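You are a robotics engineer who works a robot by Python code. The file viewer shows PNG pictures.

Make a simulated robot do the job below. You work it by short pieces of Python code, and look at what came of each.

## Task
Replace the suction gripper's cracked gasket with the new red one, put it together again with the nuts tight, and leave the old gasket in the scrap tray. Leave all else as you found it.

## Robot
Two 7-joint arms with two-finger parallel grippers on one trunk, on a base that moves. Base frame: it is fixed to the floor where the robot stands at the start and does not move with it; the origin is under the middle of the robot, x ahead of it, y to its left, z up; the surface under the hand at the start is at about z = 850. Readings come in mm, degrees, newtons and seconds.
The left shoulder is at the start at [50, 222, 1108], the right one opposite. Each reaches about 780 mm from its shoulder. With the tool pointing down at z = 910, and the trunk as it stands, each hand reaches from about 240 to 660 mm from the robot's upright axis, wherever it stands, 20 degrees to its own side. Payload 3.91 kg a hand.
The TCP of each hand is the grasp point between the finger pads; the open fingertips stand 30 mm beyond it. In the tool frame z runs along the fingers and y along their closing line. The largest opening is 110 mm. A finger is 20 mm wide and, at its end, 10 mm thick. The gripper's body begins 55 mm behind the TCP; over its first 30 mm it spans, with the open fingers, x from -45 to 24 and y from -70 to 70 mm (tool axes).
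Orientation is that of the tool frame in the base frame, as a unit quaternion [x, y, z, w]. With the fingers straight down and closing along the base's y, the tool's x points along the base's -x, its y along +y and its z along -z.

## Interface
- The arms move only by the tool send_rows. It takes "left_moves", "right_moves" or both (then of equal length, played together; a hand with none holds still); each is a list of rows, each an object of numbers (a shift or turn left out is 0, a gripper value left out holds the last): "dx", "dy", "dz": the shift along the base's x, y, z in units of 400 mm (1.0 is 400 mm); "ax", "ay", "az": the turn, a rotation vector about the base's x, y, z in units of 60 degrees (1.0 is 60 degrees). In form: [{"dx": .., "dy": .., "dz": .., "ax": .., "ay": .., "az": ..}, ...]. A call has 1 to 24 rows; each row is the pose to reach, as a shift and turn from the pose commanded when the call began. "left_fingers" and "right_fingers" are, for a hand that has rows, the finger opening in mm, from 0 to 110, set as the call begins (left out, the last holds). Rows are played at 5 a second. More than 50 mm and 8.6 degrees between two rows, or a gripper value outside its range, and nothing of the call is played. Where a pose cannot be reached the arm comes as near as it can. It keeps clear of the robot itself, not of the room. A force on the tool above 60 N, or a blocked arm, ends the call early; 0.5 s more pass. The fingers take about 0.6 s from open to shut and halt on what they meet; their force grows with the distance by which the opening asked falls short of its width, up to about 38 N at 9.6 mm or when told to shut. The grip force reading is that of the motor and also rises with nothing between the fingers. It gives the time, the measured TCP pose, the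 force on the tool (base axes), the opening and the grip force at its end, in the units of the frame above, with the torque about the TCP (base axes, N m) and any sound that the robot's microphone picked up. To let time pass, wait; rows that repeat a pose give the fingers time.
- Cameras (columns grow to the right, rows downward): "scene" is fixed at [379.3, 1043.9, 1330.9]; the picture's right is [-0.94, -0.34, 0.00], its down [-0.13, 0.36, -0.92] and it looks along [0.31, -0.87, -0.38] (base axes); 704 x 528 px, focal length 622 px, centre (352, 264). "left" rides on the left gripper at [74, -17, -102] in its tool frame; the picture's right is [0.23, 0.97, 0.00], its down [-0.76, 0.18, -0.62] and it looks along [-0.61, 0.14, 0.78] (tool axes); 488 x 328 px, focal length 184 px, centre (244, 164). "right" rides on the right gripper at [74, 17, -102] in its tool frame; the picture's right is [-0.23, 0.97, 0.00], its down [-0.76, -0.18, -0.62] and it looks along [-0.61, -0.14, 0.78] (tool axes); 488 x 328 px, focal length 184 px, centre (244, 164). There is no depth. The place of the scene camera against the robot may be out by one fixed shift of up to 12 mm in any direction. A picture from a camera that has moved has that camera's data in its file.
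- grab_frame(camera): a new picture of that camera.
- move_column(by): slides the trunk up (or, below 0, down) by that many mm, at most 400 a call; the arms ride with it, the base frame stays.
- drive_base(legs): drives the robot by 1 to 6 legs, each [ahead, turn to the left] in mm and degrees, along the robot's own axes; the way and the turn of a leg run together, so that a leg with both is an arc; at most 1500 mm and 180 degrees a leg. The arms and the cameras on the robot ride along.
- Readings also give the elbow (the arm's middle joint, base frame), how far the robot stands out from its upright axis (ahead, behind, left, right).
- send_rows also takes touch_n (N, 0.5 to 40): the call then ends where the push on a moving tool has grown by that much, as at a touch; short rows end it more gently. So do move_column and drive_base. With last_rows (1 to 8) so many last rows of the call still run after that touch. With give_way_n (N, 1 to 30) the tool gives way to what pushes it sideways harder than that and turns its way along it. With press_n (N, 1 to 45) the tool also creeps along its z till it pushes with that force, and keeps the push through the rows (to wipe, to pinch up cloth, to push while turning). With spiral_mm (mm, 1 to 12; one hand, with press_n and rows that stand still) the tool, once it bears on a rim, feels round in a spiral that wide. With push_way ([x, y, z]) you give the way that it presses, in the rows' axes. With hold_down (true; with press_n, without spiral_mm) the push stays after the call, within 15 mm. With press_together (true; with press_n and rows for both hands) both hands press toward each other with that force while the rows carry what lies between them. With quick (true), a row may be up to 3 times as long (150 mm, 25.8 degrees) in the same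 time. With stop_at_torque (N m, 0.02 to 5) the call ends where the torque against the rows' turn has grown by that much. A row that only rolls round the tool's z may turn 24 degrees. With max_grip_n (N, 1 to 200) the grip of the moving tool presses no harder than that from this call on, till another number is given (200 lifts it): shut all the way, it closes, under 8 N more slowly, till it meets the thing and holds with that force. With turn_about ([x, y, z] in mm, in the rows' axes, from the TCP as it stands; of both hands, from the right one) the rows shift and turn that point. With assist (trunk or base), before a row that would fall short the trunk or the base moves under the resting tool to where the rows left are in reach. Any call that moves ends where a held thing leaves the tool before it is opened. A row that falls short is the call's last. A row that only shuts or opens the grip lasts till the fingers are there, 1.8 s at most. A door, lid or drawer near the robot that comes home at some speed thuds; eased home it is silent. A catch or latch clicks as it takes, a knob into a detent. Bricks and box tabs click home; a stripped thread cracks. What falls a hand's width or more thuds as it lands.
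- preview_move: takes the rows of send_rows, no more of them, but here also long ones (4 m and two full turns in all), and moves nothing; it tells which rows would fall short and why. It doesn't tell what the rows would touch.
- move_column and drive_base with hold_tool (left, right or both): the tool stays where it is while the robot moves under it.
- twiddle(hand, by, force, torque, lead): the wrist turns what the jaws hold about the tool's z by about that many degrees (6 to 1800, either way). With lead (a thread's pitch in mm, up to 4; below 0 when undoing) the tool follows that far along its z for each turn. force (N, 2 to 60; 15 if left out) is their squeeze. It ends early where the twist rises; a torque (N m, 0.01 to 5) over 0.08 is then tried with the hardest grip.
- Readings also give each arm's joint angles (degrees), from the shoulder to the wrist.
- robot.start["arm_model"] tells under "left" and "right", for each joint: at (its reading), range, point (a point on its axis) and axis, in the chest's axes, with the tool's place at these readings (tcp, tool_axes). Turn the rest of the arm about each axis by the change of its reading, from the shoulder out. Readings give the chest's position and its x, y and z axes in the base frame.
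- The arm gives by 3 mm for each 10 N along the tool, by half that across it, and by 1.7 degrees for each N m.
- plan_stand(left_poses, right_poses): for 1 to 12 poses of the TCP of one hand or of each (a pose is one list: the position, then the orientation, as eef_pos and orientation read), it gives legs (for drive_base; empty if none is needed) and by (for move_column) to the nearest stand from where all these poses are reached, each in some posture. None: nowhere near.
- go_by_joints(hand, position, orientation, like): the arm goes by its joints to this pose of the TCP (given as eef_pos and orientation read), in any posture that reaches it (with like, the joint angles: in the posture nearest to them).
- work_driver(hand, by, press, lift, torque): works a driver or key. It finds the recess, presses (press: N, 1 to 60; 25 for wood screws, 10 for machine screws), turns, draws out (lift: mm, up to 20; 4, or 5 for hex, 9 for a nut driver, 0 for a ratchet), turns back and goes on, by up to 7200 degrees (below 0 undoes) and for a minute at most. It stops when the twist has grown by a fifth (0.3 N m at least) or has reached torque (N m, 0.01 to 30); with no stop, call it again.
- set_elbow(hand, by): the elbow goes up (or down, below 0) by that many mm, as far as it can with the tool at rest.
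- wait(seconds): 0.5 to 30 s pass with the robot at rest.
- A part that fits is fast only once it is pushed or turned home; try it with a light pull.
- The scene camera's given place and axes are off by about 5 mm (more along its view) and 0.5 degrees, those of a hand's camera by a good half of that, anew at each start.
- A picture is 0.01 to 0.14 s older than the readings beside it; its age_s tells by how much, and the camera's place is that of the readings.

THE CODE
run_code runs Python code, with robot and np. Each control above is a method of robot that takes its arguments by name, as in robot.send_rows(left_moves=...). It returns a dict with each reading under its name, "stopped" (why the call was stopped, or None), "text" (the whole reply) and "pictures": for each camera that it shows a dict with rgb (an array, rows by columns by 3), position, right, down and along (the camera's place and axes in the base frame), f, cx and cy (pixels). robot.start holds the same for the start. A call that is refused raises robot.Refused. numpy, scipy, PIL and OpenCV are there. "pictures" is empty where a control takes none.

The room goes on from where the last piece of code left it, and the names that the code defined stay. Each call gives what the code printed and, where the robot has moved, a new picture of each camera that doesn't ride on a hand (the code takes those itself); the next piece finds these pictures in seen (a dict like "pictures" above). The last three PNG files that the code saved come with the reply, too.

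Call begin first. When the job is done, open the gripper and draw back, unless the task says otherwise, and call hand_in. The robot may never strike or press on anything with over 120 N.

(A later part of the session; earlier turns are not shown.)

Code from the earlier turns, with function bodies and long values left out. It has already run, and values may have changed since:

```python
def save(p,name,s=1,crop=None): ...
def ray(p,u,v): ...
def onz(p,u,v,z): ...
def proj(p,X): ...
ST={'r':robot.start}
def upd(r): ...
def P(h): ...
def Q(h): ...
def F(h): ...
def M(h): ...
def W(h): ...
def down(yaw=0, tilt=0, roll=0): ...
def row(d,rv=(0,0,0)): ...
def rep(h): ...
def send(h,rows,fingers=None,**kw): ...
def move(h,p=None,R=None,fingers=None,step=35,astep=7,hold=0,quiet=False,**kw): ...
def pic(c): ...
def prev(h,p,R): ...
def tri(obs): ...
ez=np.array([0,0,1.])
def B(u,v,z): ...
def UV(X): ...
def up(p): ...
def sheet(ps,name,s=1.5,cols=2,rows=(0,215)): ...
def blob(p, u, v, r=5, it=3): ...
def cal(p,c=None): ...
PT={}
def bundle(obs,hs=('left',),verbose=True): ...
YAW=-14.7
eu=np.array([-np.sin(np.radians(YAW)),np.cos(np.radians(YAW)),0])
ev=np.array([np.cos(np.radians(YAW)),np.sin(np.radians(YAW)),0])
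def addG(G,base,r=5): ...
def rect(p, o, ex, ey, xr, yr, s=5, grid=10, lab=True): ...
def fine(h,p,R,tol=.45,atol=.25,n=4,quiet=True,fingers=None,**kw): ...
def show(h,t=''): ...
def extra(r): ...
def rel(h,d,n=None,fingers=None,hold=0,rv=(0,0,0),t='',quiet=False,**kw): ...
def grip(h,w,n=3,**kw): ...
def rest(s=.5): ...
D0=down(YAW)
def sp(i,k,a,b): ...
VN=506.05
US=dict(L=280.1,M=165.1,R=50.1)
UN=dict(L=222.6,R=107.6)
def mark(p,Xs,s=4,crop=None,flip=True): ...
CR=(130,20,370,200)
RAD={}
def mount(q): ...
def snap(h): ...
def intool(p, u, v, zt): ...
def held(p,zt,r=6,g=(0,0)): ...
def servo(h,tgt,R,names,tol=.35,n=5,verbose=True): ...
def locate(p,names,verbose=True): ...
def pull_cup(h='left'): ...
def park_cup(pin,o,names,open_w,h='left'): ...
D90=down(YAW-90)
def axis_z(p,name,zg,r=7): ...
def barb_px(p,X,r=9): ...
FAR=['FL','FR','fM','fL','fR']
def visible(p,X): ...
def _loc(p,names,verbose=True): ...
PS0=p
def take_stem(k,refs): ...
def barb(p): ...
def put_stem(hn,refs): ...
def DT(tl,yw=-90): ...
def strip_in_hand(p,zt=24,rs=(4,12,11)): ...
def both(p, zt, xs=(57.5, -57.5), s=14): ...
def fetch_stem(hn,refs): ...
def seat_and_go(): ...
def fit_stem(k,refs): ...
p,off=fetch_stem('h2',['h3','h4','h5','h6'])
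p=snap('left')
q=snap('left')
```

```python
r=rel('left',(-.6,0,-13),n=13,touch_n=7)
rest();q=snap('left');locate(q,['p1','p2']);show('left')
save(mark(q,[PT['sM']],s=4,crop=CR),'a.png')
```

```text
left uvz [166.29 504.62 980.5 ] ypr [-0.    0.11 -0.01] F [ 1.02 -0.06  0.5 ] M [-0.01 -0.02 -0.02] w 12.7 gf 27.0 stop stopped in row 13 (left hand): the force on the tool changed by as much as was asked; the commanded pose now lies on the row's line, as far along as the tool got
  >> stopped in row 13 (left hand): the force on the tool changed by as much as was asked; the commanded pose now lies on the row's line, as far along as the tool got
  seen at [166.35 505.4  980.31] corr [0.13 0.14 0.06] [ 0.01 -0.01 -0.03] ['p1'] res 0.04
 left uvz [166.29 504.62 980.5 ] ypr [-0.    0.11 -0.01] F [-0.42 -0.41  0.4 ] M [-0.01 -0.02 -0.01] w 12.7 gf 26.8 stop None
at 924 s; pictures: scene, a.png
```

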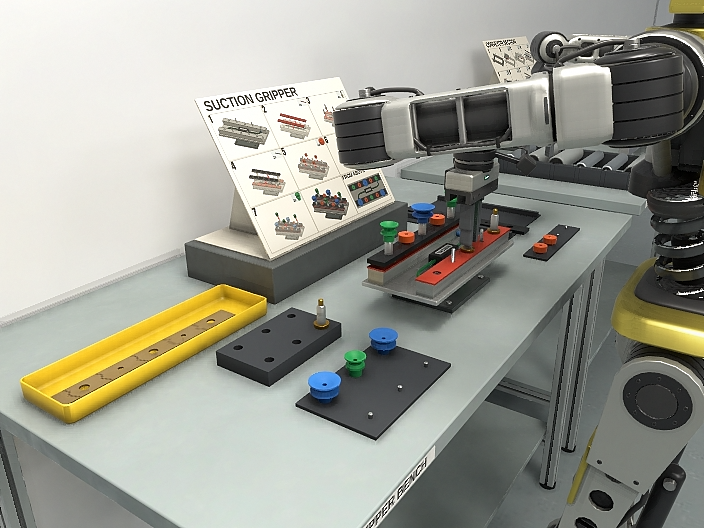

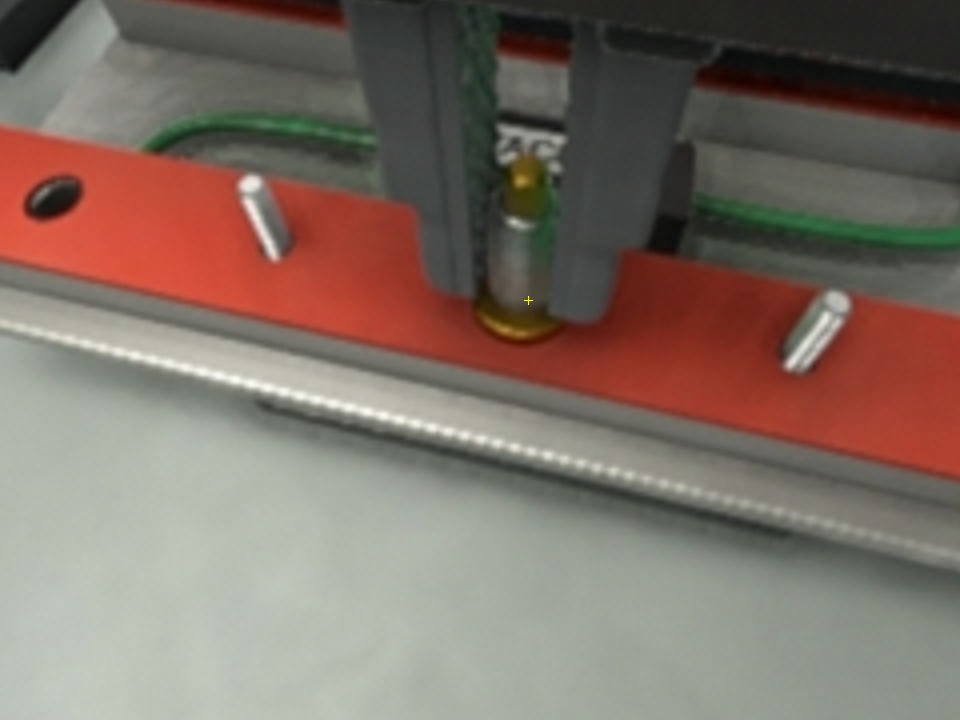

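```python
grip('left',30); rel('left',(0,0,50),n=5)
p,off=fetch_stem('h1',['h2','h3','h4','h5','h6']);print(off)
q=fit_stem('L',FAR+['p1','p2','p3'])
save(np.hstack([mark(x,[PT['sL']],s=5,crop=(190,70,290,190)) for x in (PS0,p,q)]),'a.png')
```

```text
grip left uvz [166.32 504.72 980.5 ] ypr [-0.    0.11 -0.01] F [-0.32 -0.02 -0.4 ] M [-0.02 -0.    0.01] w 29.7 gf 0.1 stop None
 left uvz [ 166.12  505.91 1030.7 ] ypr [-0.    0.11 -0.01] F [ 0.47  0.6  -0.3 ] M [0.01 0.03 0.03] w 29.7 gf 0.0 stop None
  seen at [435.11 621.35 961.97] corr [0.07 0.71 0.02] [-0.01 -0.01 -0.01] ['h2', 'h3', 'h4', 'h6'] res 0.12
  servo 1 err [0.44 0.15 0.03] a [-0.24  0.31 -0.02]
 left uvz [434.39 621.72 920.  ] ypr [-0.01 -0.28  0.5 ] F [ 0.58 -0.56  0.  ] M [0.02 0.03 0.02] w 29.7 gf 0.1 stop None
  seen at [435.57 621.1  919.22] corr [ 0.97  0.59 -0.15] [-0.02  0.01  0.01] ['h2', 'h3', 'h4', 'h6'] res 0.19
  servo 2 err [-0.02  0.4  -0.22] a [-0.08 -0.12 -0.02]
grip left uvz [434.45 621.19 919.5 ] ypr [-0.   -0.16 -0.33] F [-0.77 -1.35  0.4 ] M [-0.02 -0.01 -0.02] w 12.9 gf 26.4 stop None
  seen at [435.27 620.94 919.86] corr [ 0.38  0.52 -0.16] [-0.02  0.02 -0.03] ['h2', 'h3', 'h6'] res 0.31
 left uvz [434.49 620.14 941.3 ] ypr [-0.   -0.17 -0.44] F [-0.51  0.03 -0.5 ] M [0.02 0.01 0.  ] w 12.9 gf 26.3 stop None
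 left uvz [435.   620.53 971.7 ] ypr [-0.12 -0.17 -0.44] F [-0.26  0.59 -0.7 ] M [0.04 0.02 0.  ] w 12.9 gf 26.1 stop None
[  0.28   0.56 -42.86]
  seen at [ 280.87  506.53 1004.58] corr [ 0.26  0.38 -0.08] [-0.04 -0.01 -0.04] ['p1', 'p2', 'p3'] res 0.29
  servo 3 err [-0.77 -0.48  0.42] a [-0.12 -0.06 -0.06]
 left uvz [280.41 506.52 980.4 ] ypr [0.11 0.13 0.1 ] F [-0.26  1.    0.4 ] M [-0.03 -0.    0.  ] w 12.9 gf 26.2 stop stopped in row 21 (left hand): the force on the tool changed by as much as was asked; the commanded pose now lies on the row's line, as far along as the tool got
  >> stopped in row 21 (left hand): the force on the tool changed by as much as was asked; the commanded pose now lies on the row's line, as far along as the tool got
  seen at [280.29 506.9  980.74] corr [-0.03  0.13  0.  ] [-0. -0. -0.] ['p1', 'p2'] res 0.02
at 955 s; pictures: scene, a.png
```

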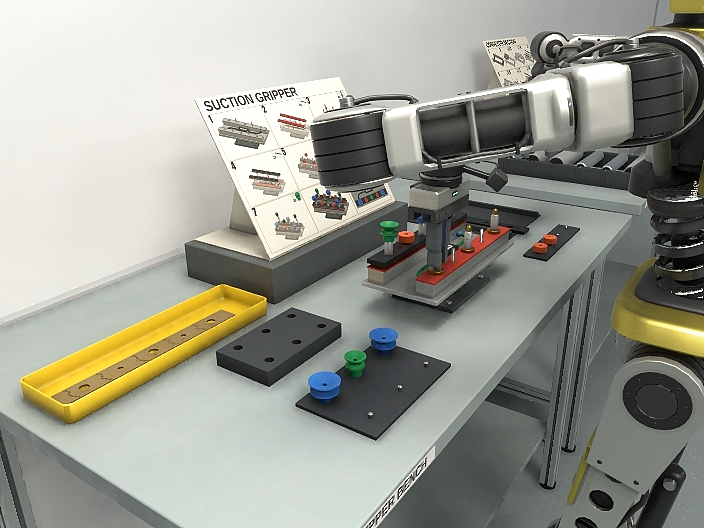

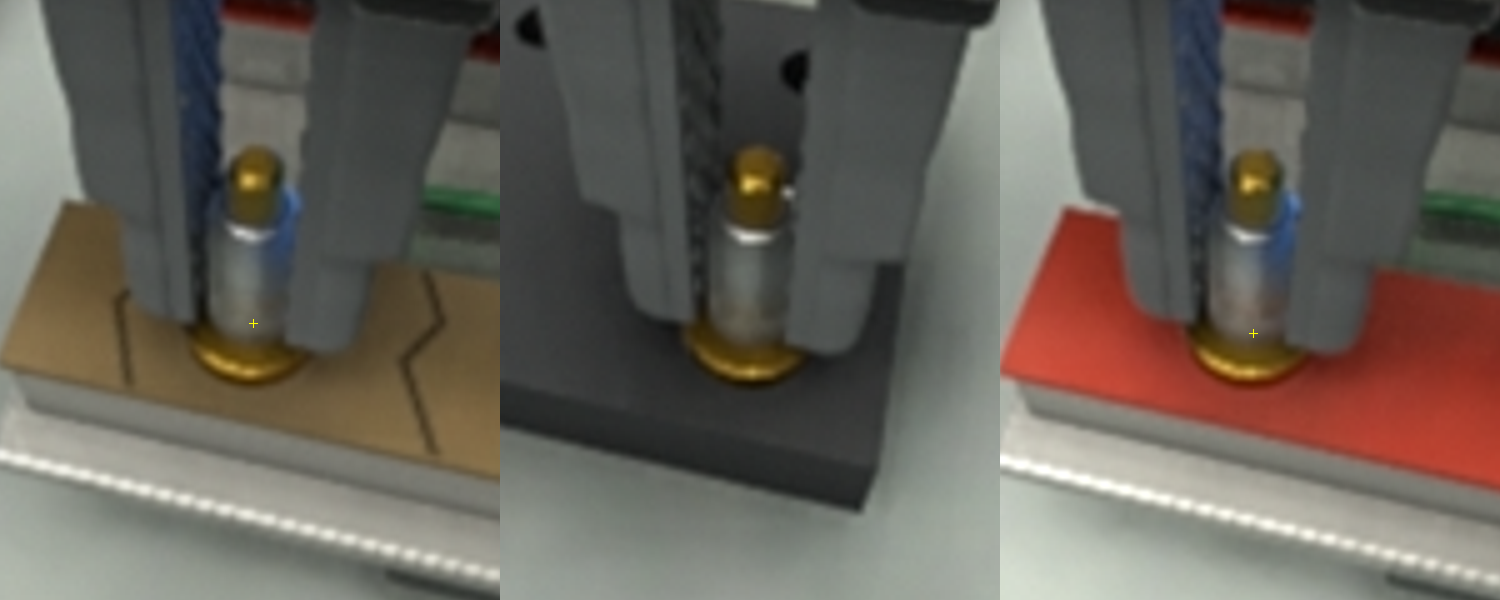

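```python
rel('left',(0,0,-2),n=2,hold=2,t='press');rel('left',(0,0,2),n=1,hold=1)
grip('left',30); rel('left',(0,0,60),n=5)
move('left',B(280,506,1070),D0,quiet=True)
move('left',B(560,520,1100),D0,quiet=True)
save(pic('scene'),'b.png',7,(400,190,530,315))
move('right',B(-204,682,1000),D0,quiet=True,fingers=46)
move('right',B(-204,682,915),D0,quiet=True,hold=1);rest();p=snap('right');show('right');print(ST['r']['right_joint angles'])
save(rect(p,B(0,0,865.8),-eu,ev,(160,250),(590,760),5,grid=10),'a.png')
```

```text
press left uvz [280.51 506.5  980.4 ] ypr [0.11 0.01 0.11] F [ 1.06 -0.28  4.4 ] M [-0.    0.02  0.  ] w 12.9 gf 26.3 stop None
 left uvz [280.41 506.52 980.4 ] ypr [0.11 0.01 0.11] F [ 0.07 -0.12  4.  ] M [-0.02 -0.   -0.02] w 12.9 gf 26.1 stop None
grip left uvz [280.88 507.12 979.5 ] ypr [0.11 0.01 0.11] F [-0.97 -0.16  0.9 ] M [ 0.01 -0.03  0.  ] w 29.9 gf 0.1 stop None
 left uvz [ 282.4   506.62 1039.8 ] ypr [0.11 0.01 0.11] F [ 0.34  0.12 -0.3 ] M [ 0.03 -0.02  0.03] w 29.9 gf 0.2 stop None
 right uvz [-202.4   683.43  915.2 ] ypr [ 0.11 -0.16 -0.33] F [0.27 0.24 0.1 ] M [-0.02  0.01 -0.01] w 45.7 gf 0.1 stop None
[73.2, 53.3, -89.3, 75.0, -96.8, 75.2, -157.6]
at 966 s; pictures: scene, b.png, a.png
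```

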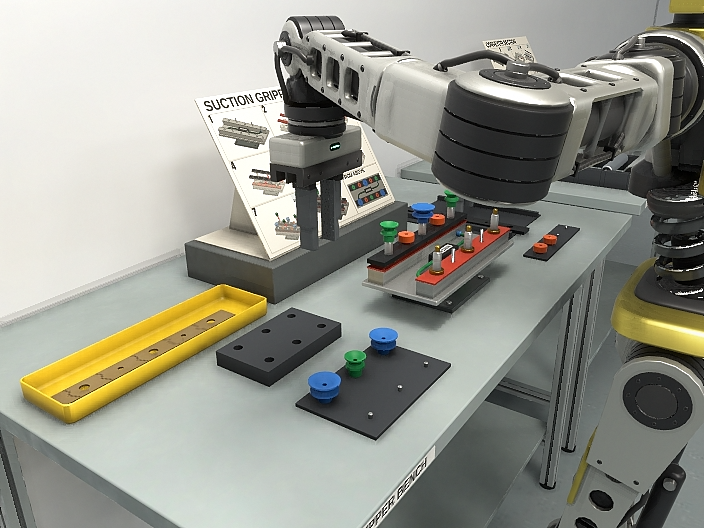

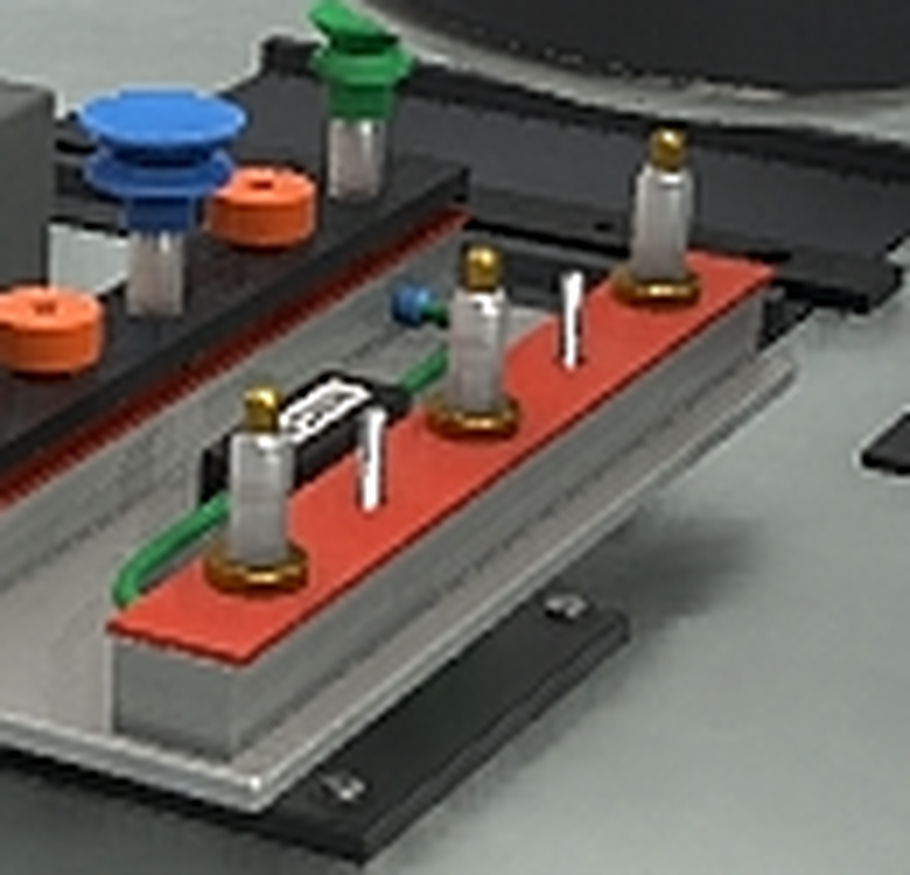

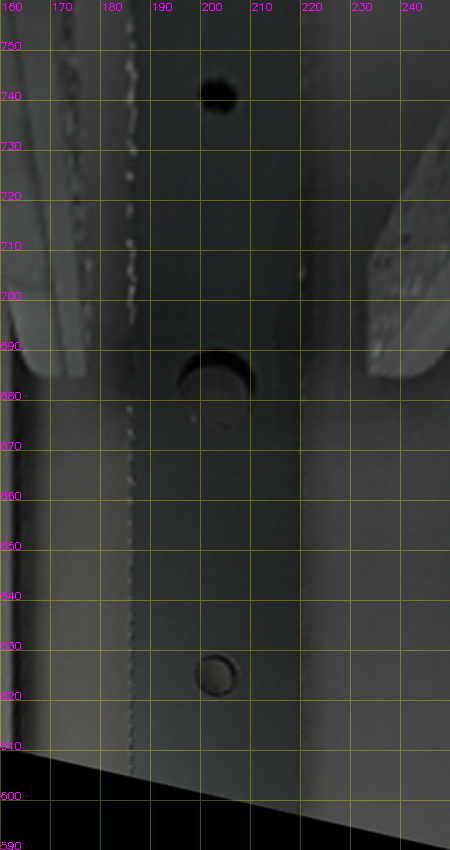

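```python
rel('right',(-.8,-.9,-20),n=6)
rel('right',(0,0,-14),n=14,touch_n=3)
rel('right',(0,0,.7),n=1,hold=1)
grip('right',0,n=4,max_grip_n=200)
rel('right',(0,0,20),n=6,hold=1)
move('right',B(-203,682,1040),D0,quiet=True,step=20)
move('right',B(-170,560,1060),down(YAW-40),quiet=True,step=20,astep=4)
move('right',B(-60,506,1065),D90,quiet=True,step=20,astep=4)
move('right',B(165.1,506,1065),D90,quiet=True,step=20)
move('right',B(165.1,506,1025),D90,quiet=True,step=12)
p=servo('right',B(165.3,505.6,1022),D90,FAR,tol=.6,n=3)
def both(p,zt,xs=(57.5,0),s=14,g=1):
    ims=[]
    for x in xs:
        im=rect(dict(p),p['tp']+p['tR'].apply([x,0,zt]),-p['tR'].apply([1,0,0]),p['tR'].apply([0,1,0]),(-22,22),(-22,22),s,grid=5)
        ims.append((255*(im/255.)**g).astype(np.uint8))
    return np.hstack(ims)
save(both(p,19.3,g=.7),'a.png')
save(pic('scene'),'b.png',6,(380,170,540,320))
```

```text
right uvz [-204.21  682.04  894.6 ] ypr [ 0.11 -0.16 -0.33] F [-1.03  0.79  0.9 ] M [ 0.   -0.02 -0.01] w 45.7 gf 0.1 stop None
 right uvz [-203.86  682.57  883.9 ] ypr [-0.23 -0.04 -0.34] F [-0.89  0.54  0.  ] M [-0.03  0.03 -0.08] w 45.7 gf 0.1 stop stopped in row 14 (right hand): the force on the tool changed by as much as was asked; the commanded pose now lies on the row's line, as far along as the tool got
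  >> stopped in row 14 (right hand): the force on the tool changed by as much as was asked; the commanded pose now lies on the row's line, as far along as the tool got
 right uvz [-203.91  680.83  884.4 ] ypr [-0.23 -0.04 -0.34] F [-0.44 -0.5   0.7 ] M [-0.03  0.04  0.04] w 45.7 gf 0.0 stop None
grip right uvz [-203.81  680.8   884.5 ] ypr [-0.12 -0.06 -0.45] F [ 0.02 -0.32 -0.4 ] M [ 0.01 -0.08 -0.01] w 33.7 gf 38.0 stop None
 right uvz [-205.37  682.35  904.8 ] ypr [-0.12 -0.06 -0.45] F [-0.97 -0.16 -1.3 ] M [-0.01  0.    0.03] w 33.7 gf 38.5 stop None
  seen at [ 165.12  505.39 1022.02] corr [-0.34 -1.38  0.11] [ 0.01 -0.01  0.01] ['FL', 'FR', 'fM'] res 0.22
  servo 1 err [ 0.18  0.21 -0.02] a [-0.04 -0.1  -0.19]
at 987 s; pictures: scene, a.png, b.png
```

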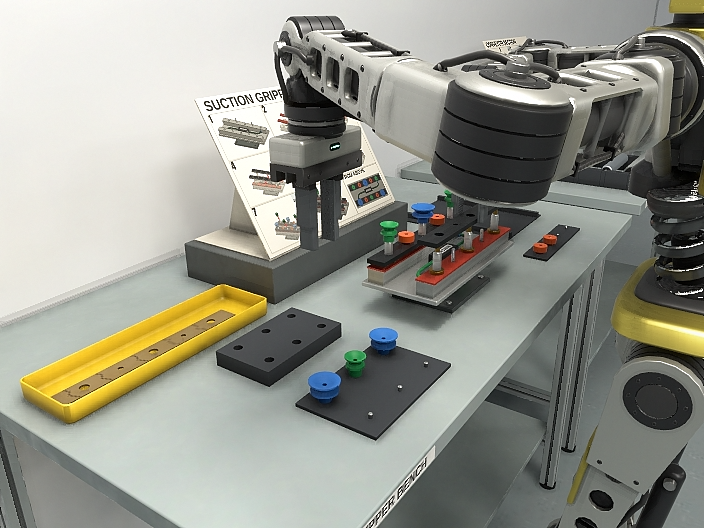

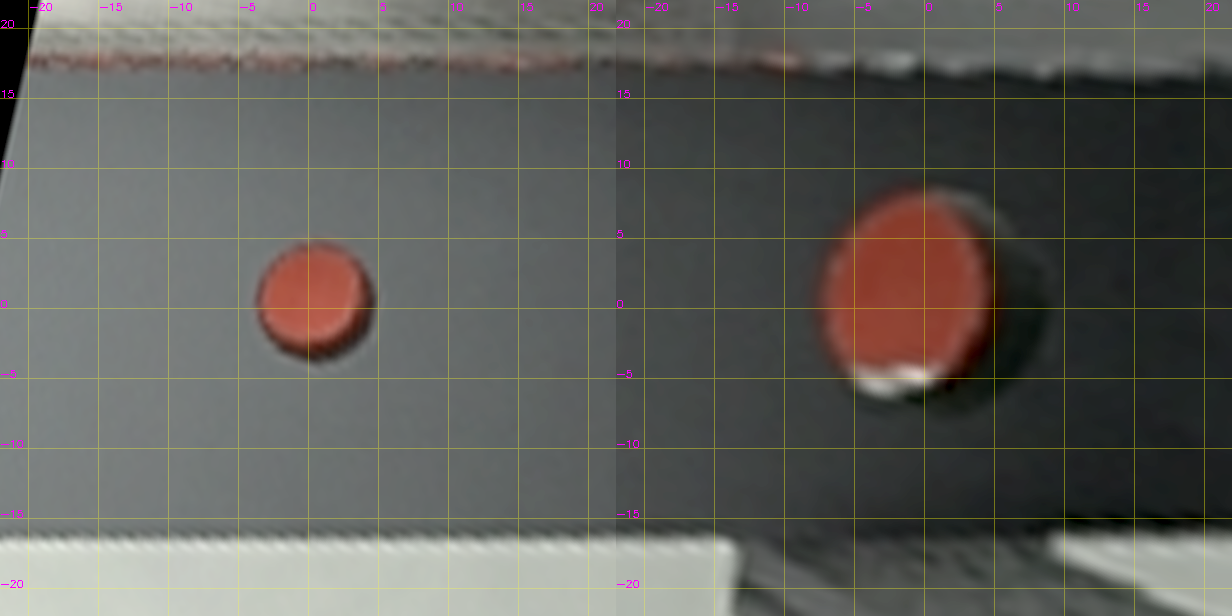

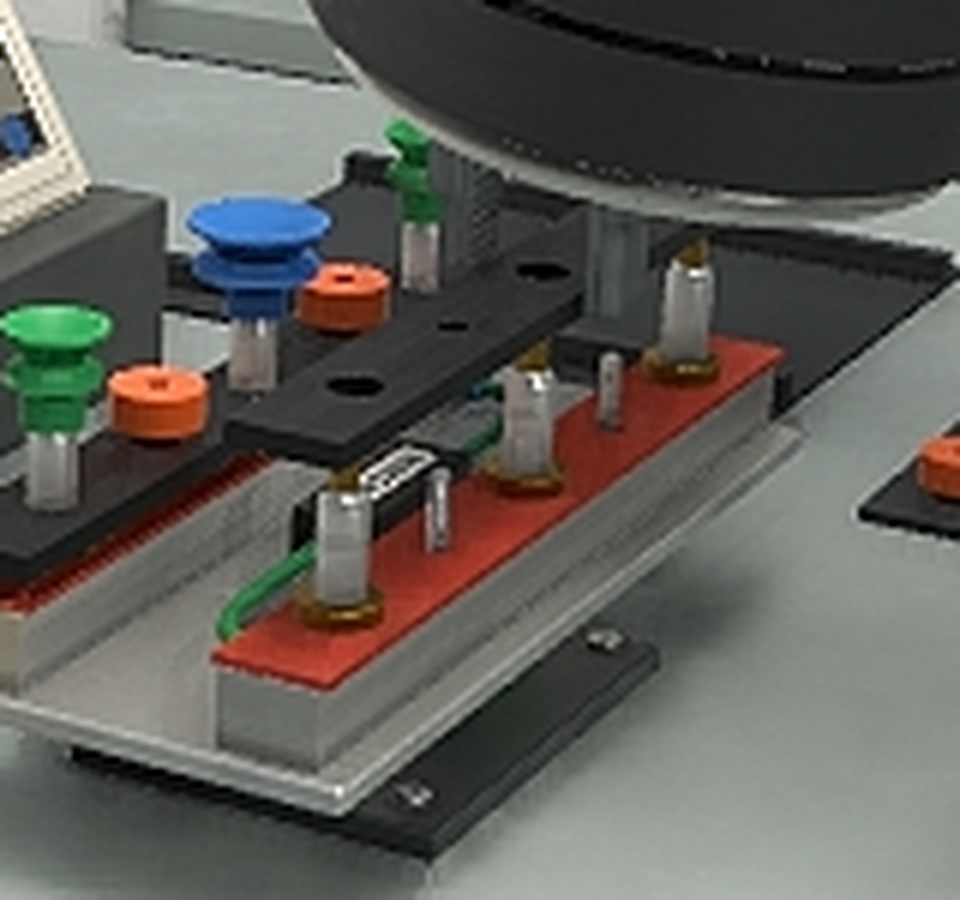

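```python
r=rel('right',(.4,.2,-16),n=10,touch_n=3)
p=servo('right',B(165.7,505.55,1005),D90,FAR,tol=.4,n=4)
a=both(p,19.3,g=.7)
r=rel('right',(0,0,-14),n=14,touch_n=4)
rest();p=snap('right');locate(p,FAR)
save(np.vstack([a,both(p,19.3,g=.7)]),'a.png',.8)
save(pic('scene'),'b.png',6,(380,170,540,320))
```

```text
right uvz [ 167.49  505.24 1007.9 ] ypr [-89.84  -0.02  -0.16] F [-0.9   0.13 -2.4 ] M [0.01 0.04 0.03] w 33.7 gf 38.4 stop None
  seen at [ 165.71  505.91 1005.23] corr [ 0.17 -1.35 -0.22] [0.02 0.   0.01] ['FL', 'FR', 'fM'] res 0.13
  servo 2 err [-0.01 -0.36 -0.23] a [-0.03 -0.07 -0.15]
 right uvz [167.   507.33 991.6 ] ypr [-89.93  -0.02  -0.16] F [ 0.23 -0.68 -1.2 ] M [ 0.01 -0.01 -0.04] w 33.7 gf 37.7 stop None
  seen at [165.8  506.51 991.47] corr [-0.76 -1.41  0.88] [ 0.02 -0.06 -0.12] ['FL', 'fM'] res 0.37
at 996 s; pictures: scene, a.png, b.png
```

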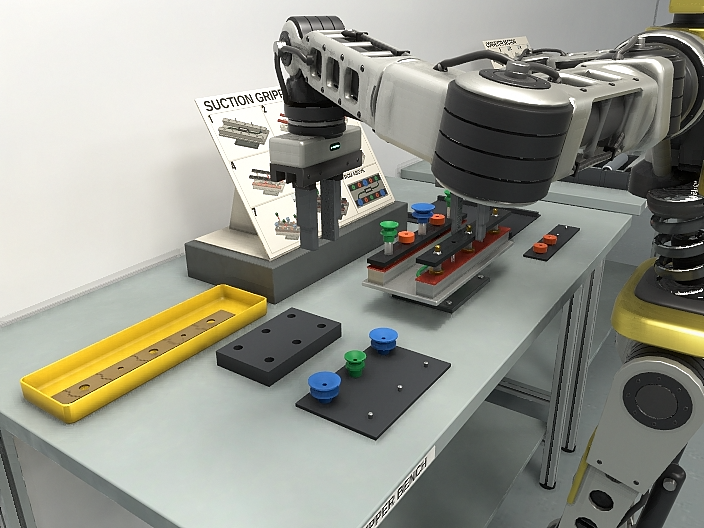

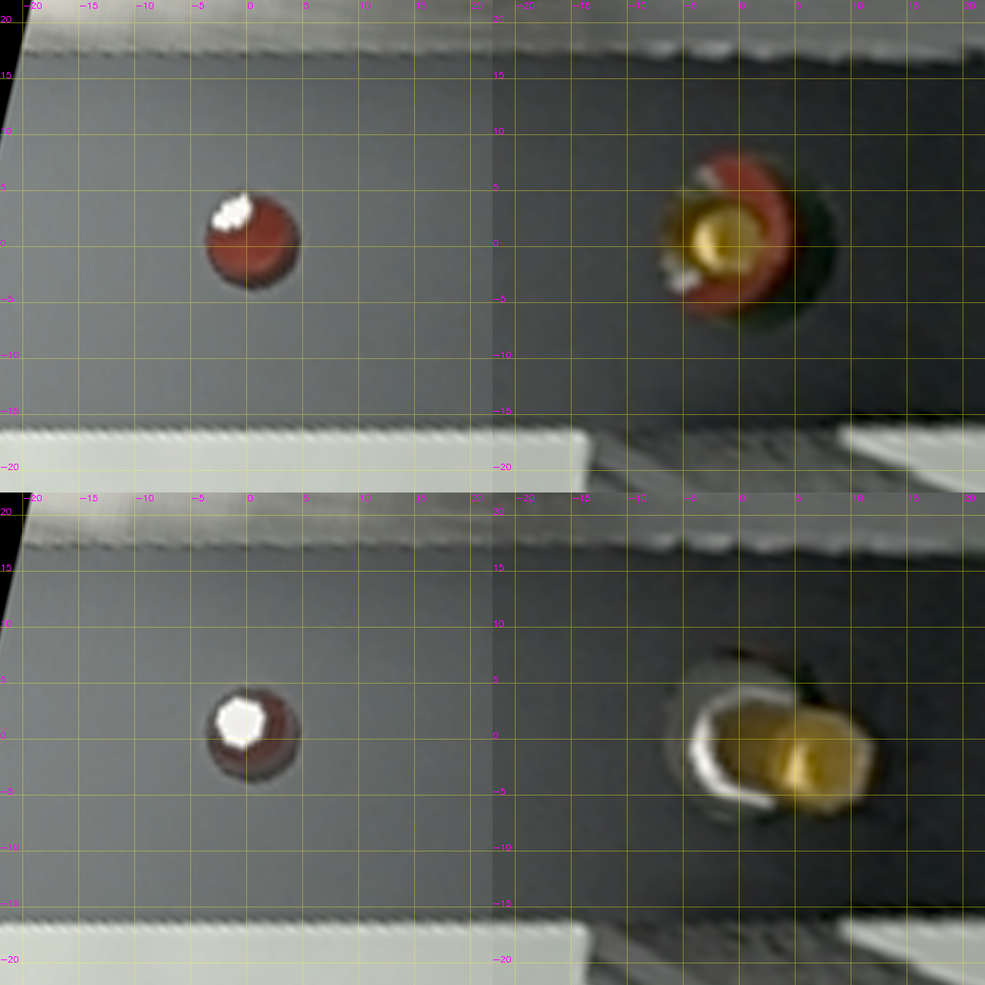

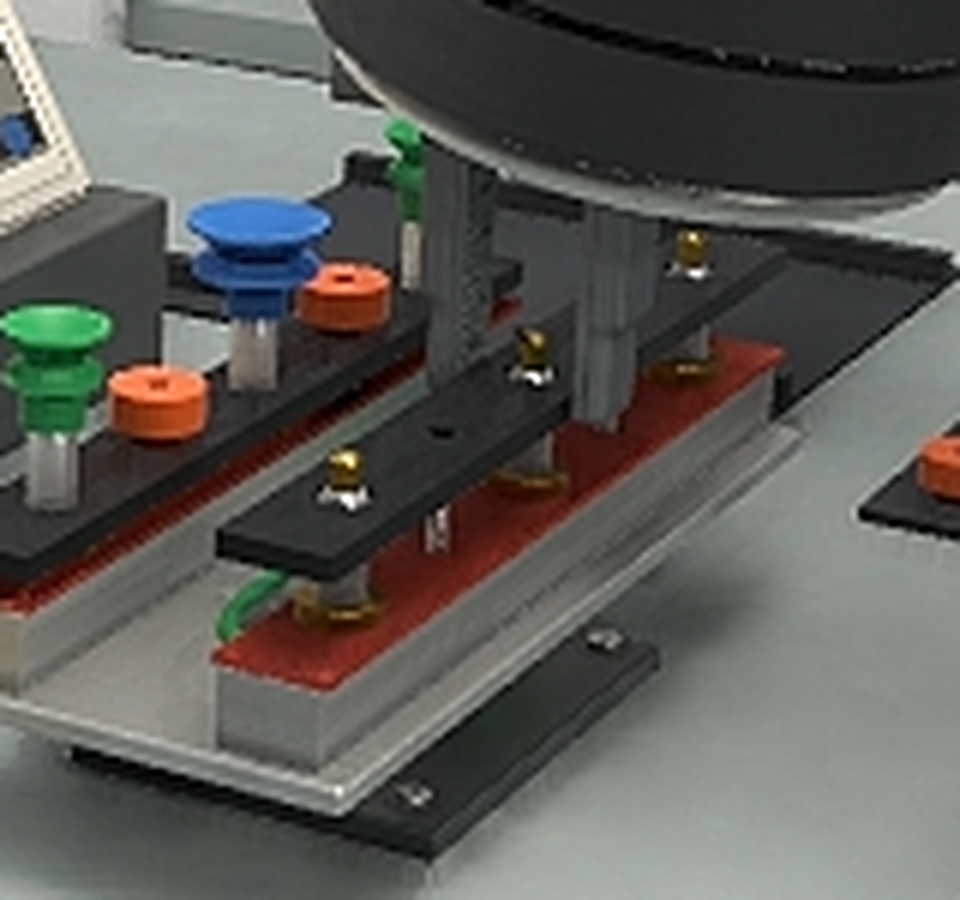

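```python
r=rel('right',(-.2,-.8,-3),n=3,hold=1,touch_n=5)
r=rel('right',(0,0,-22),n=22,touch_n=5)
rest();p=snap('right');locate(p,FAR);show('right')
save(both(p,19.3,g=.7),'a.png',.8)
save(pic('scene'),'b.png',7,(400,190,530,315))
```

```text
right uvz [166.16 505.69 988.2 ] ypr [-89.93  -0.02  -0.16] F [-0.05  0.22 -2.1 ] M [ 0.    0.   -0.03] w 33.7 gf 38.1 stop None
 right uvz [167.65 504.68 971.2 ] ypr [-89.93  -0.02  -0.16] F [-0.69  0.91 -2.  ] M [-0.03  0.02 -0.07] w 33.7 gf 37.6 stop stopped in row 21 (right hand): the force on the tool changed by as much as was asked; the commanded pose now lies on the row's line, as far along as the tool got
  >> stopped in row 21 (right hand): the force on the tool changed by as much as was asked; the commanded pose now lies on the row's line, as far along as the tool got
  seen at [165.84 504.83 971.64] corr [-0.85 -0.55  0.74] [ 0.02 -0.06 -0.13] ['FL', 'fM'] res 0.17
 right uvz [167.68 504.77 971.3 ] ypr [-89.93  -0.02  -0.16] F [ 0.18 -0.88 -2.9 ] M [ 0.    0.   -0.03] w 33.7 gf 38.2 stop None
at 1002 s; pictures: scene, a.png, b.png
```

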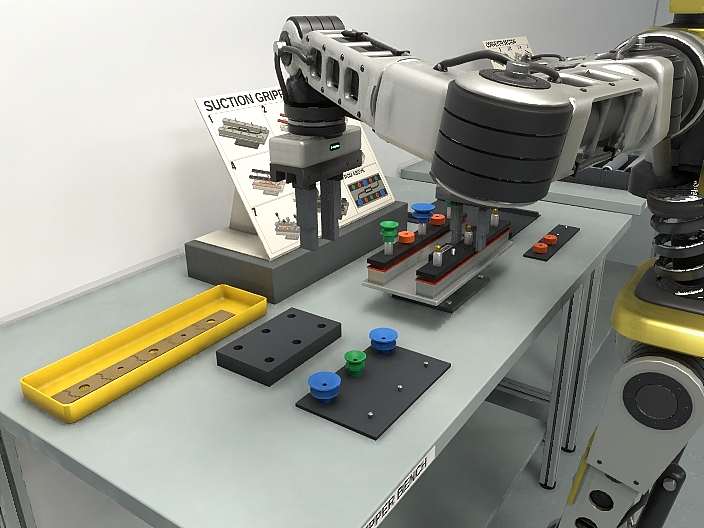

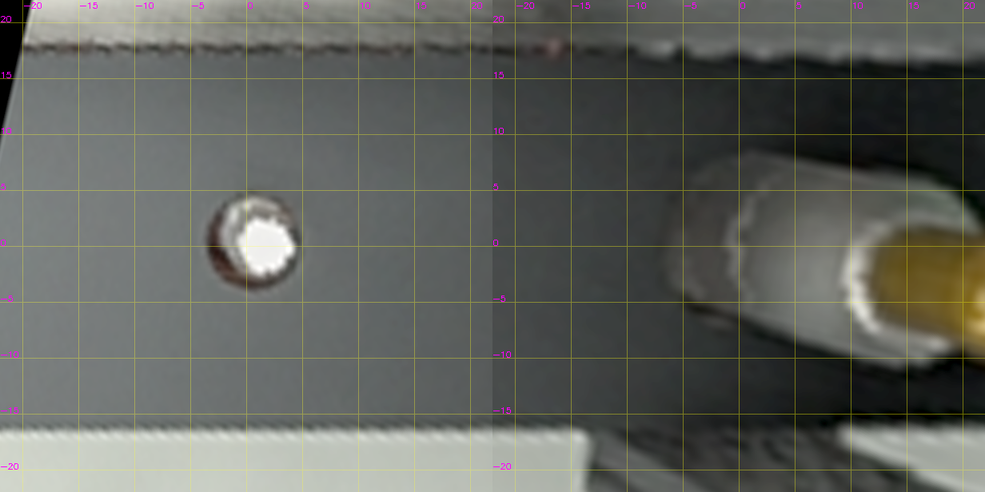

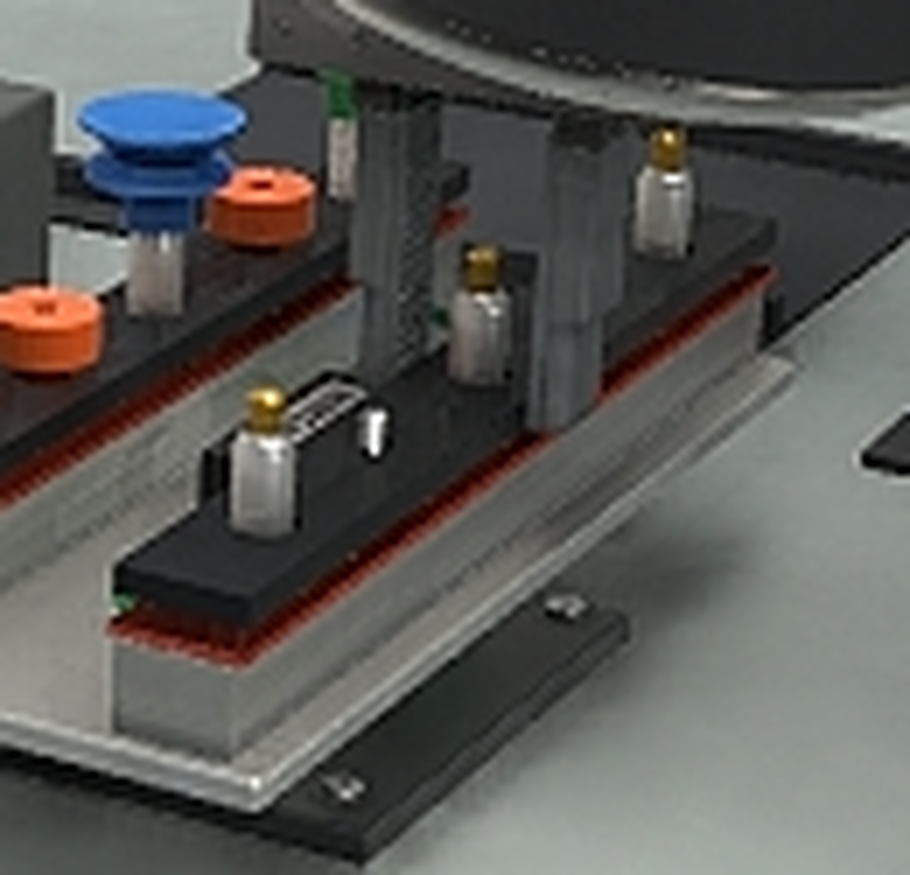

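```python
grip('right',46); rel('right',(0,0,70),n=7)
PT['Q1']=PT['q1']*[1,1,0]+ez*874.5; PT['Q2']=PT['q2']*[1,1,0]+ez*874.5; RAD['Q']=3.2
def fetch_nut(q,refs):
    T=PT[q]*[1,1,0]
    move('right',B(*UV(P('right'))[:2],1060),None,quiet=True)
    move('right',T+ez*1060,D0,quiet=True,fingers=42)
    move('right',T+ez*925,D0,quiet=True)
    p=servo('right',T+ez*920,D0,refs,tol=1,n=3)
    r=rel('right',(0,0,-28),n=8,touch_n=4); assert not r['stopped']
    p=servo('right',T+ez*892-eu*.4,D0,refs,tol=.5,n=4)
    grip('right',0,n=6,max_grip_n=25)
    rest();p=snap('right');X=locate(p,refs);zt=X[2]-874.5;o=held(p,zt,r=7);print('held',o)
    rel('right',(0,0,15),n=5,hold=1)
    rest();p=snap('right');o=held(p,zt,r=7);print('held',o)
    return p,o
p,o=fetch_nut('q1',['Q1','Q2','q3','q4'])
save(mark(p,[PT['q1']],s=4,crop=CR),'a.png')
```

```text
grip right uvz [167.68 504.77 971.4 ] ypr [-89.84  -0.02  -0.16] F [0.39 0.31 1.1 ] M [0.01 0.02 0.01] w 46.0 gf 0.0 stop None
 right uvz [ 166.87  504.47 1039.8 ] ypr [-89.84  -0.02  -0.16] F [ 0.04 -1.04  0.3 ] M [ 0.01 -0.01  0.02] w 46.0 gf 0.2 stop None
  seen at [-94.79 461.41 920.48] corr [0.6  0.13 0.37] [-0.08  0.01  0.05] ['Q1', 'Q2', 'q3', 'q4'] res 0.76
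  servo 1 err [ 0.26  0.03 -0.48] a [ 0.19 -0.08  0.24]
 right uvz [-96.24 460.7  892.4 ] ypr [-0.25  0.08 -0.24] F [-0.21  0.37  0.  ] M [-0.03  0.01 -0.02] w 42.0 gf 0.1 stop None
  seen at [-95.14 461.37 892.89] corr [0.63 0.11 0.24] [-0.11  0.02  0.08] ['Q1', 'Q2', 'q3', 'q4'] res 1.08
  servo 0 err [ 0.21  0.07 -0.89] a [ 0.19 -0.1   0.26]
grip right uvz [-95.93 460.72 892.8 ] ypr [-0.12  0.1  -0.13] F [-0.23  0.68  0.3 ] M [-0.04  0.02  0.03] w 26.8 gf 22.2 stop None
  seen at [-94.48 460.95 893.07] corr [ 1.02 -0.38  0.35] [-0.27  0.03  0.18] ['Q1', 'Q2', 'q3', 'q4'] res 0.87
held [-0.81 -0.02 18.57]
 right uvz [-94.8  459.91 907.8 ] ypr [-0.12  0.1  -0.13] F [-0.48  0.54 -0.2 ] M [-0.01  0.02 -0.01] w 26.8 gf 22.7 stop None
held [-0.8  -0.02 18.57]
at 1019 s; pictures: scene, a.png
```

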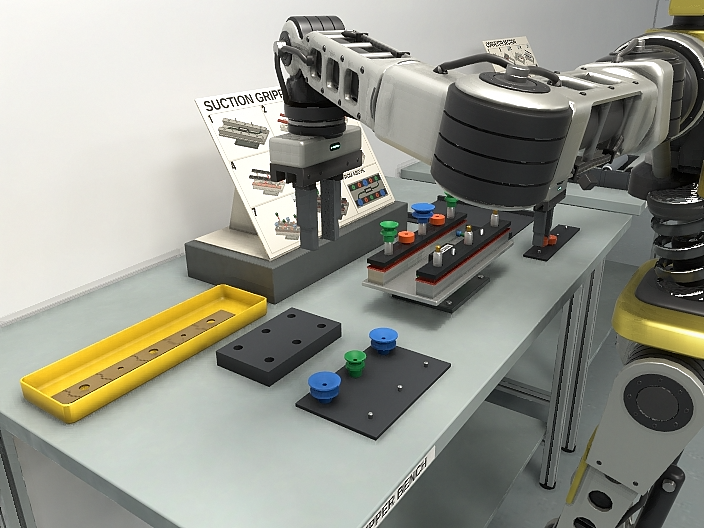

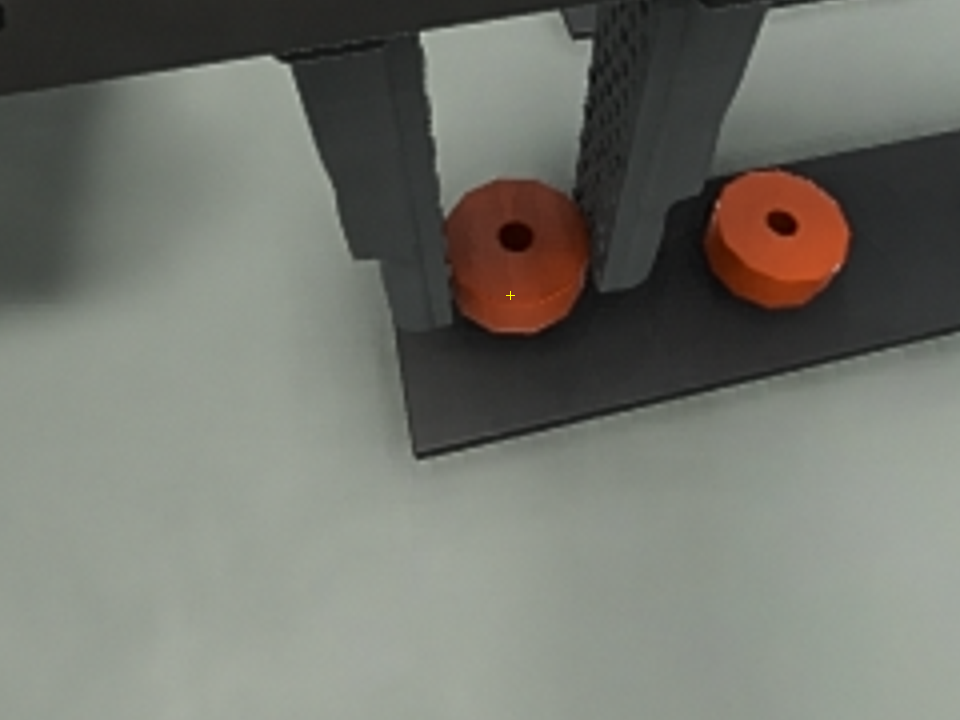

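```python
o=held(p,16.1,r=7);print(o)
def nut_to_stud(k,o,R=D0):
    T=B(UN[k],VN,0)-R.apply([o[0],o[1],0])
    move('right',B(*UV(P('right'))[:2],1060),None,quiet=True)
    move('right',T+ez*1060,R,quiet=True)
    move('right',T+ez*1020,R,quiet=True)
    p=servo('right',T+ez*1015,R,FAR,tol=.6,n=3)
    rel('right',(0,0,-17),n=6,hold=1)
    p=servo('right',T+ez*997,R,FAR,tol=.45,n=4)
    r=rel('right',(0,0,-11),n=14,touch_n=3)
    rest();p=snap('right');locate(p,FAR);print(UV(T))
    return p
p=nut_to_stud('R',o,down(YAW-30))
save(mark(p,[B(107.6,VN,959)]+[PT[n] for n in FAR],s=3,crop=(60,0,420,200)),'a.png')
```

```text
[ 0.65  0.35 16.1 ]
  seen at [ 106.72  505.66 1015.84] corr [-0.37 -0.55 -0.12] [0.   0.01 0.  ] ['FL', 'fM'] res 0.1
  servo 2 err [ 0.25  0.78 -0.84] a [0.14 0.22 0.33]
 right uvz [109.8  504.45 998.9 ] ypr [-30.33  -0.32   0.13] F [-1.24  0.01 -0.2 ] M [-0.   -0.01  0.01] w 26.8 gf 22.7 stop None
  seen at [107.1  506.66 997.12] corr [-0.44  0.05 -0.06] [-0.01  0.01 -0.02] ['FL'] res 0.03
  servo 1 err [-0.12 -0.23 -0.12] a [ 0.2   0.18 -0.19]
 right uvz [107.47 506.61 989.8 ] ypr [-29.71  -0.21   0.09] F [0.56 0.16 0.2 ] M [-0.02  0.05 -0.02] w 26.8 gf 22.5 stop stopped in row 13 (right hand): the force on the tool changed by as much as was asked; the commanded pose now lies on the row's line, as far along as the tool got
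  >> stopped in row 13 (right hand): the force on the tool changed by as much as was asked; the commanded pose now lies on the row's line, as far along as the tool got
  seen at [107.19 506.71 989.77] corr [-0.22  0.04 -0.03] [-0.    0.   -0.01] ['FL'] res 0.01
[106.98 506.44   0.  ]
at 1032 s; pictures: scene, a.png
```

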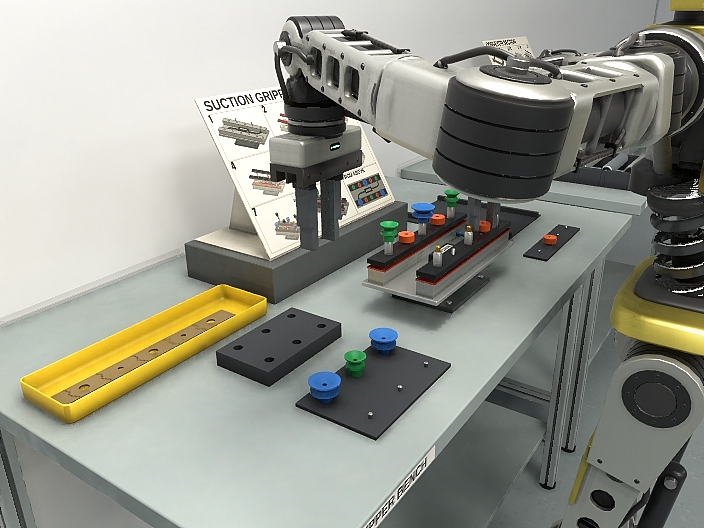

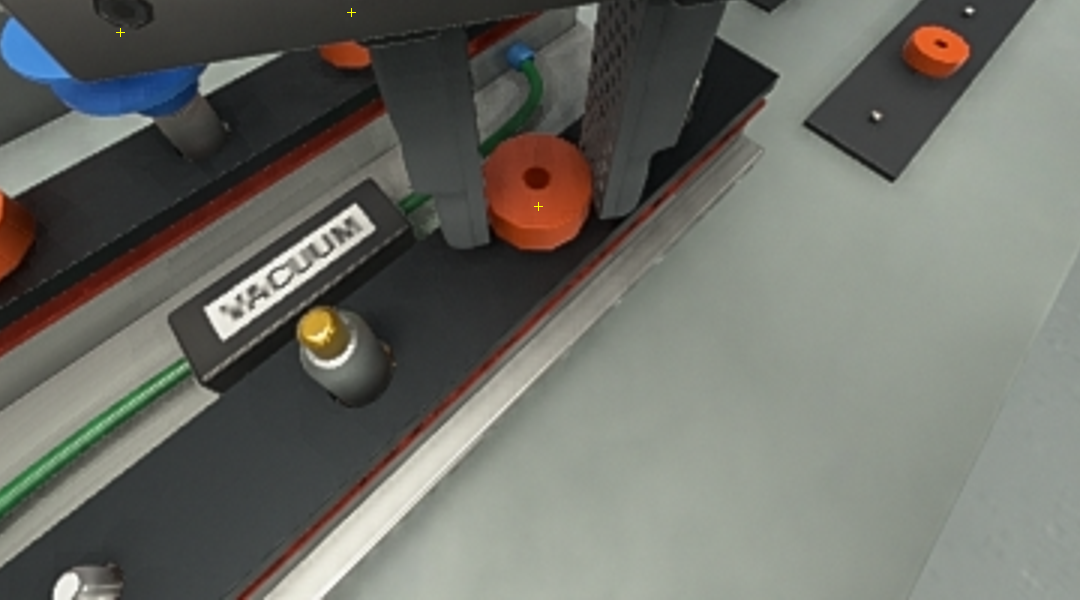

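```python
print(ST['r']['right_joint angles'])
def turn(h,deg,step=10,dz=0,**kw):
    n=int(np.ceil(abs(deg)/step)); rows=[row((0,0,dz*(i+1)/n),(0,0,deg*(i+1)/n)) for i in range(n)]
    r=send(h,rows+[rows[-1]]*min(2,24-n),None,**kw); show(h,'turn %d'%deg); extra(r); return r
turn('right',60,press_n=3)
for i in range(3):
    r=turn('right',-80,press_n=4,stop_at_torque=.25)
    if r['stopped']: break
print(ST['r']['right_joint angles'])
p=snap('right');locate(p,FAR)
save(mark(p,[B(107.6,VN,959)]+[PT[n] for n in FAR],s=3,crop=(60,0,420,200)),'a.png')
```

```text
[80.8, 27.2, -93.3, 120.6, -101.1, 87.8, -56.6]
turn 60 right uvz [107.37 506.22 988.7 ] ypr [30.1  0.   0. ] F [-0.69  0.91  3.1 ] M [ 0.04  0.02 -0.12] w 26.4 gf 20.3 stop None
turn -80 right uvz [107.93 505.97 987.6 ] ypr [-49.41   0.06   0.1 ] F [2.46 0.7  2.5 ] M [ 0.07 -0.02 -0.01] w 26.4 gf 20.3 stop None
turn -80 right uvz [107.86 506.51 987.3 ] ypr [-129.66    0.29    0.21] F [0.07 2.25 6.1 ] M [0.02 0.01 0.02] w 26.4 gf 20.1 stop None
turn -80 right uvz [107.75 505.71 988.3 ] ypr [150.14  -0.04  -0.11] F [1.75 2.33 5.6 ] M [ 0.03 -0.1   0.02] w 26.4 gf 20.5 stop None
[64.6, 26.3, -77.6, 120.4, -109.6, 101.5, 119.1]
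  seen at [108.47 506.15 987.54] corr [ 1.09 -0.08 -0.38] [-0.17  0.03  0.02] ['FR', 'fM', 'fL'] res 1.95
at 1040 s; pictures: scene, a.png
```

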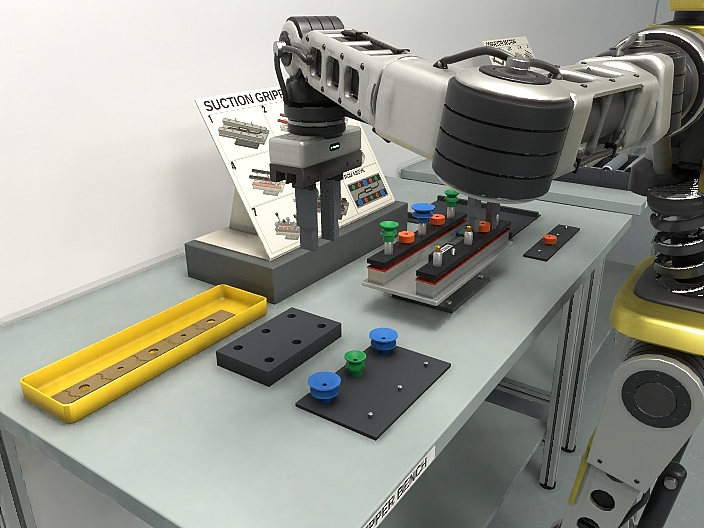

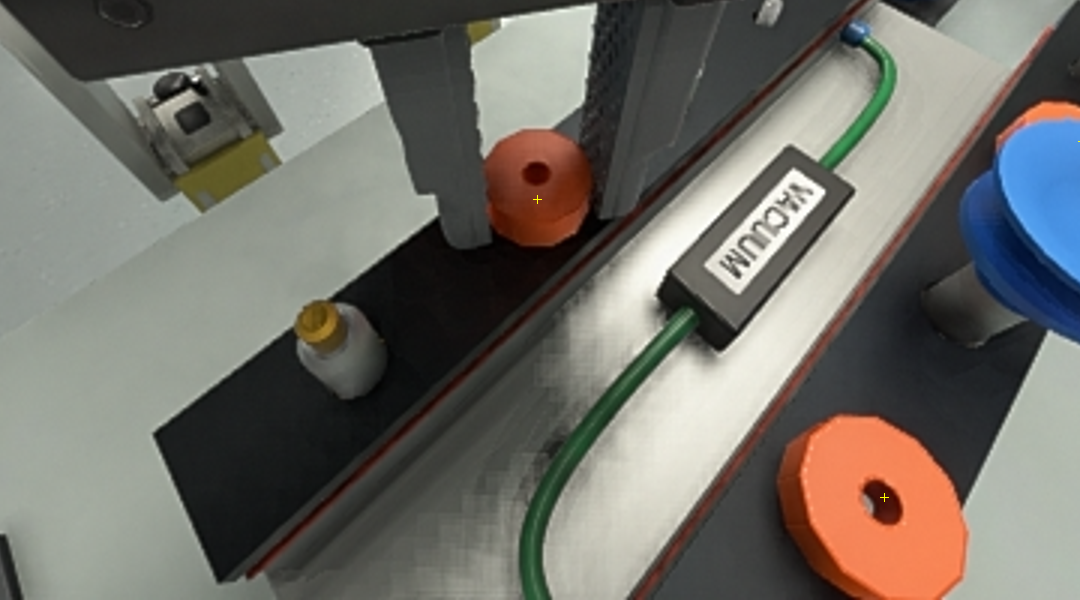

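```python
rel('right',(0,0,1.5),n=2,hold=2);rel('right',(0,0,1.5),n=2,hold=2);rel('right',(0,0,1),n=2,hold=2)
```

```text
right uvz [107.75 505.71 988.3 ] ypr [150.14  -0.04  -0.11] F [0.95 2.03 1.6 ] M [-0.02 -0.06 -0.01] w 26.4 gf 20.1 stop None
 right uvz [107.75 505.71 988.3 ] ypr [150.14   0.02  -0.26] F [ 2.01  1.75 -1.  ] M [-0.02 -0.07  0.  ] w 26.3 gf 20.1 stop None
 right uvz [107.75 505.71 988.3 ] ypr [150.14  -0.09  -0.21] F [ 3.    3.56 -4.4 ] M [-0.   -0.09  0.02] w 26.3 gf 20.2 stop None
at 1043 s; pictures: scene
```

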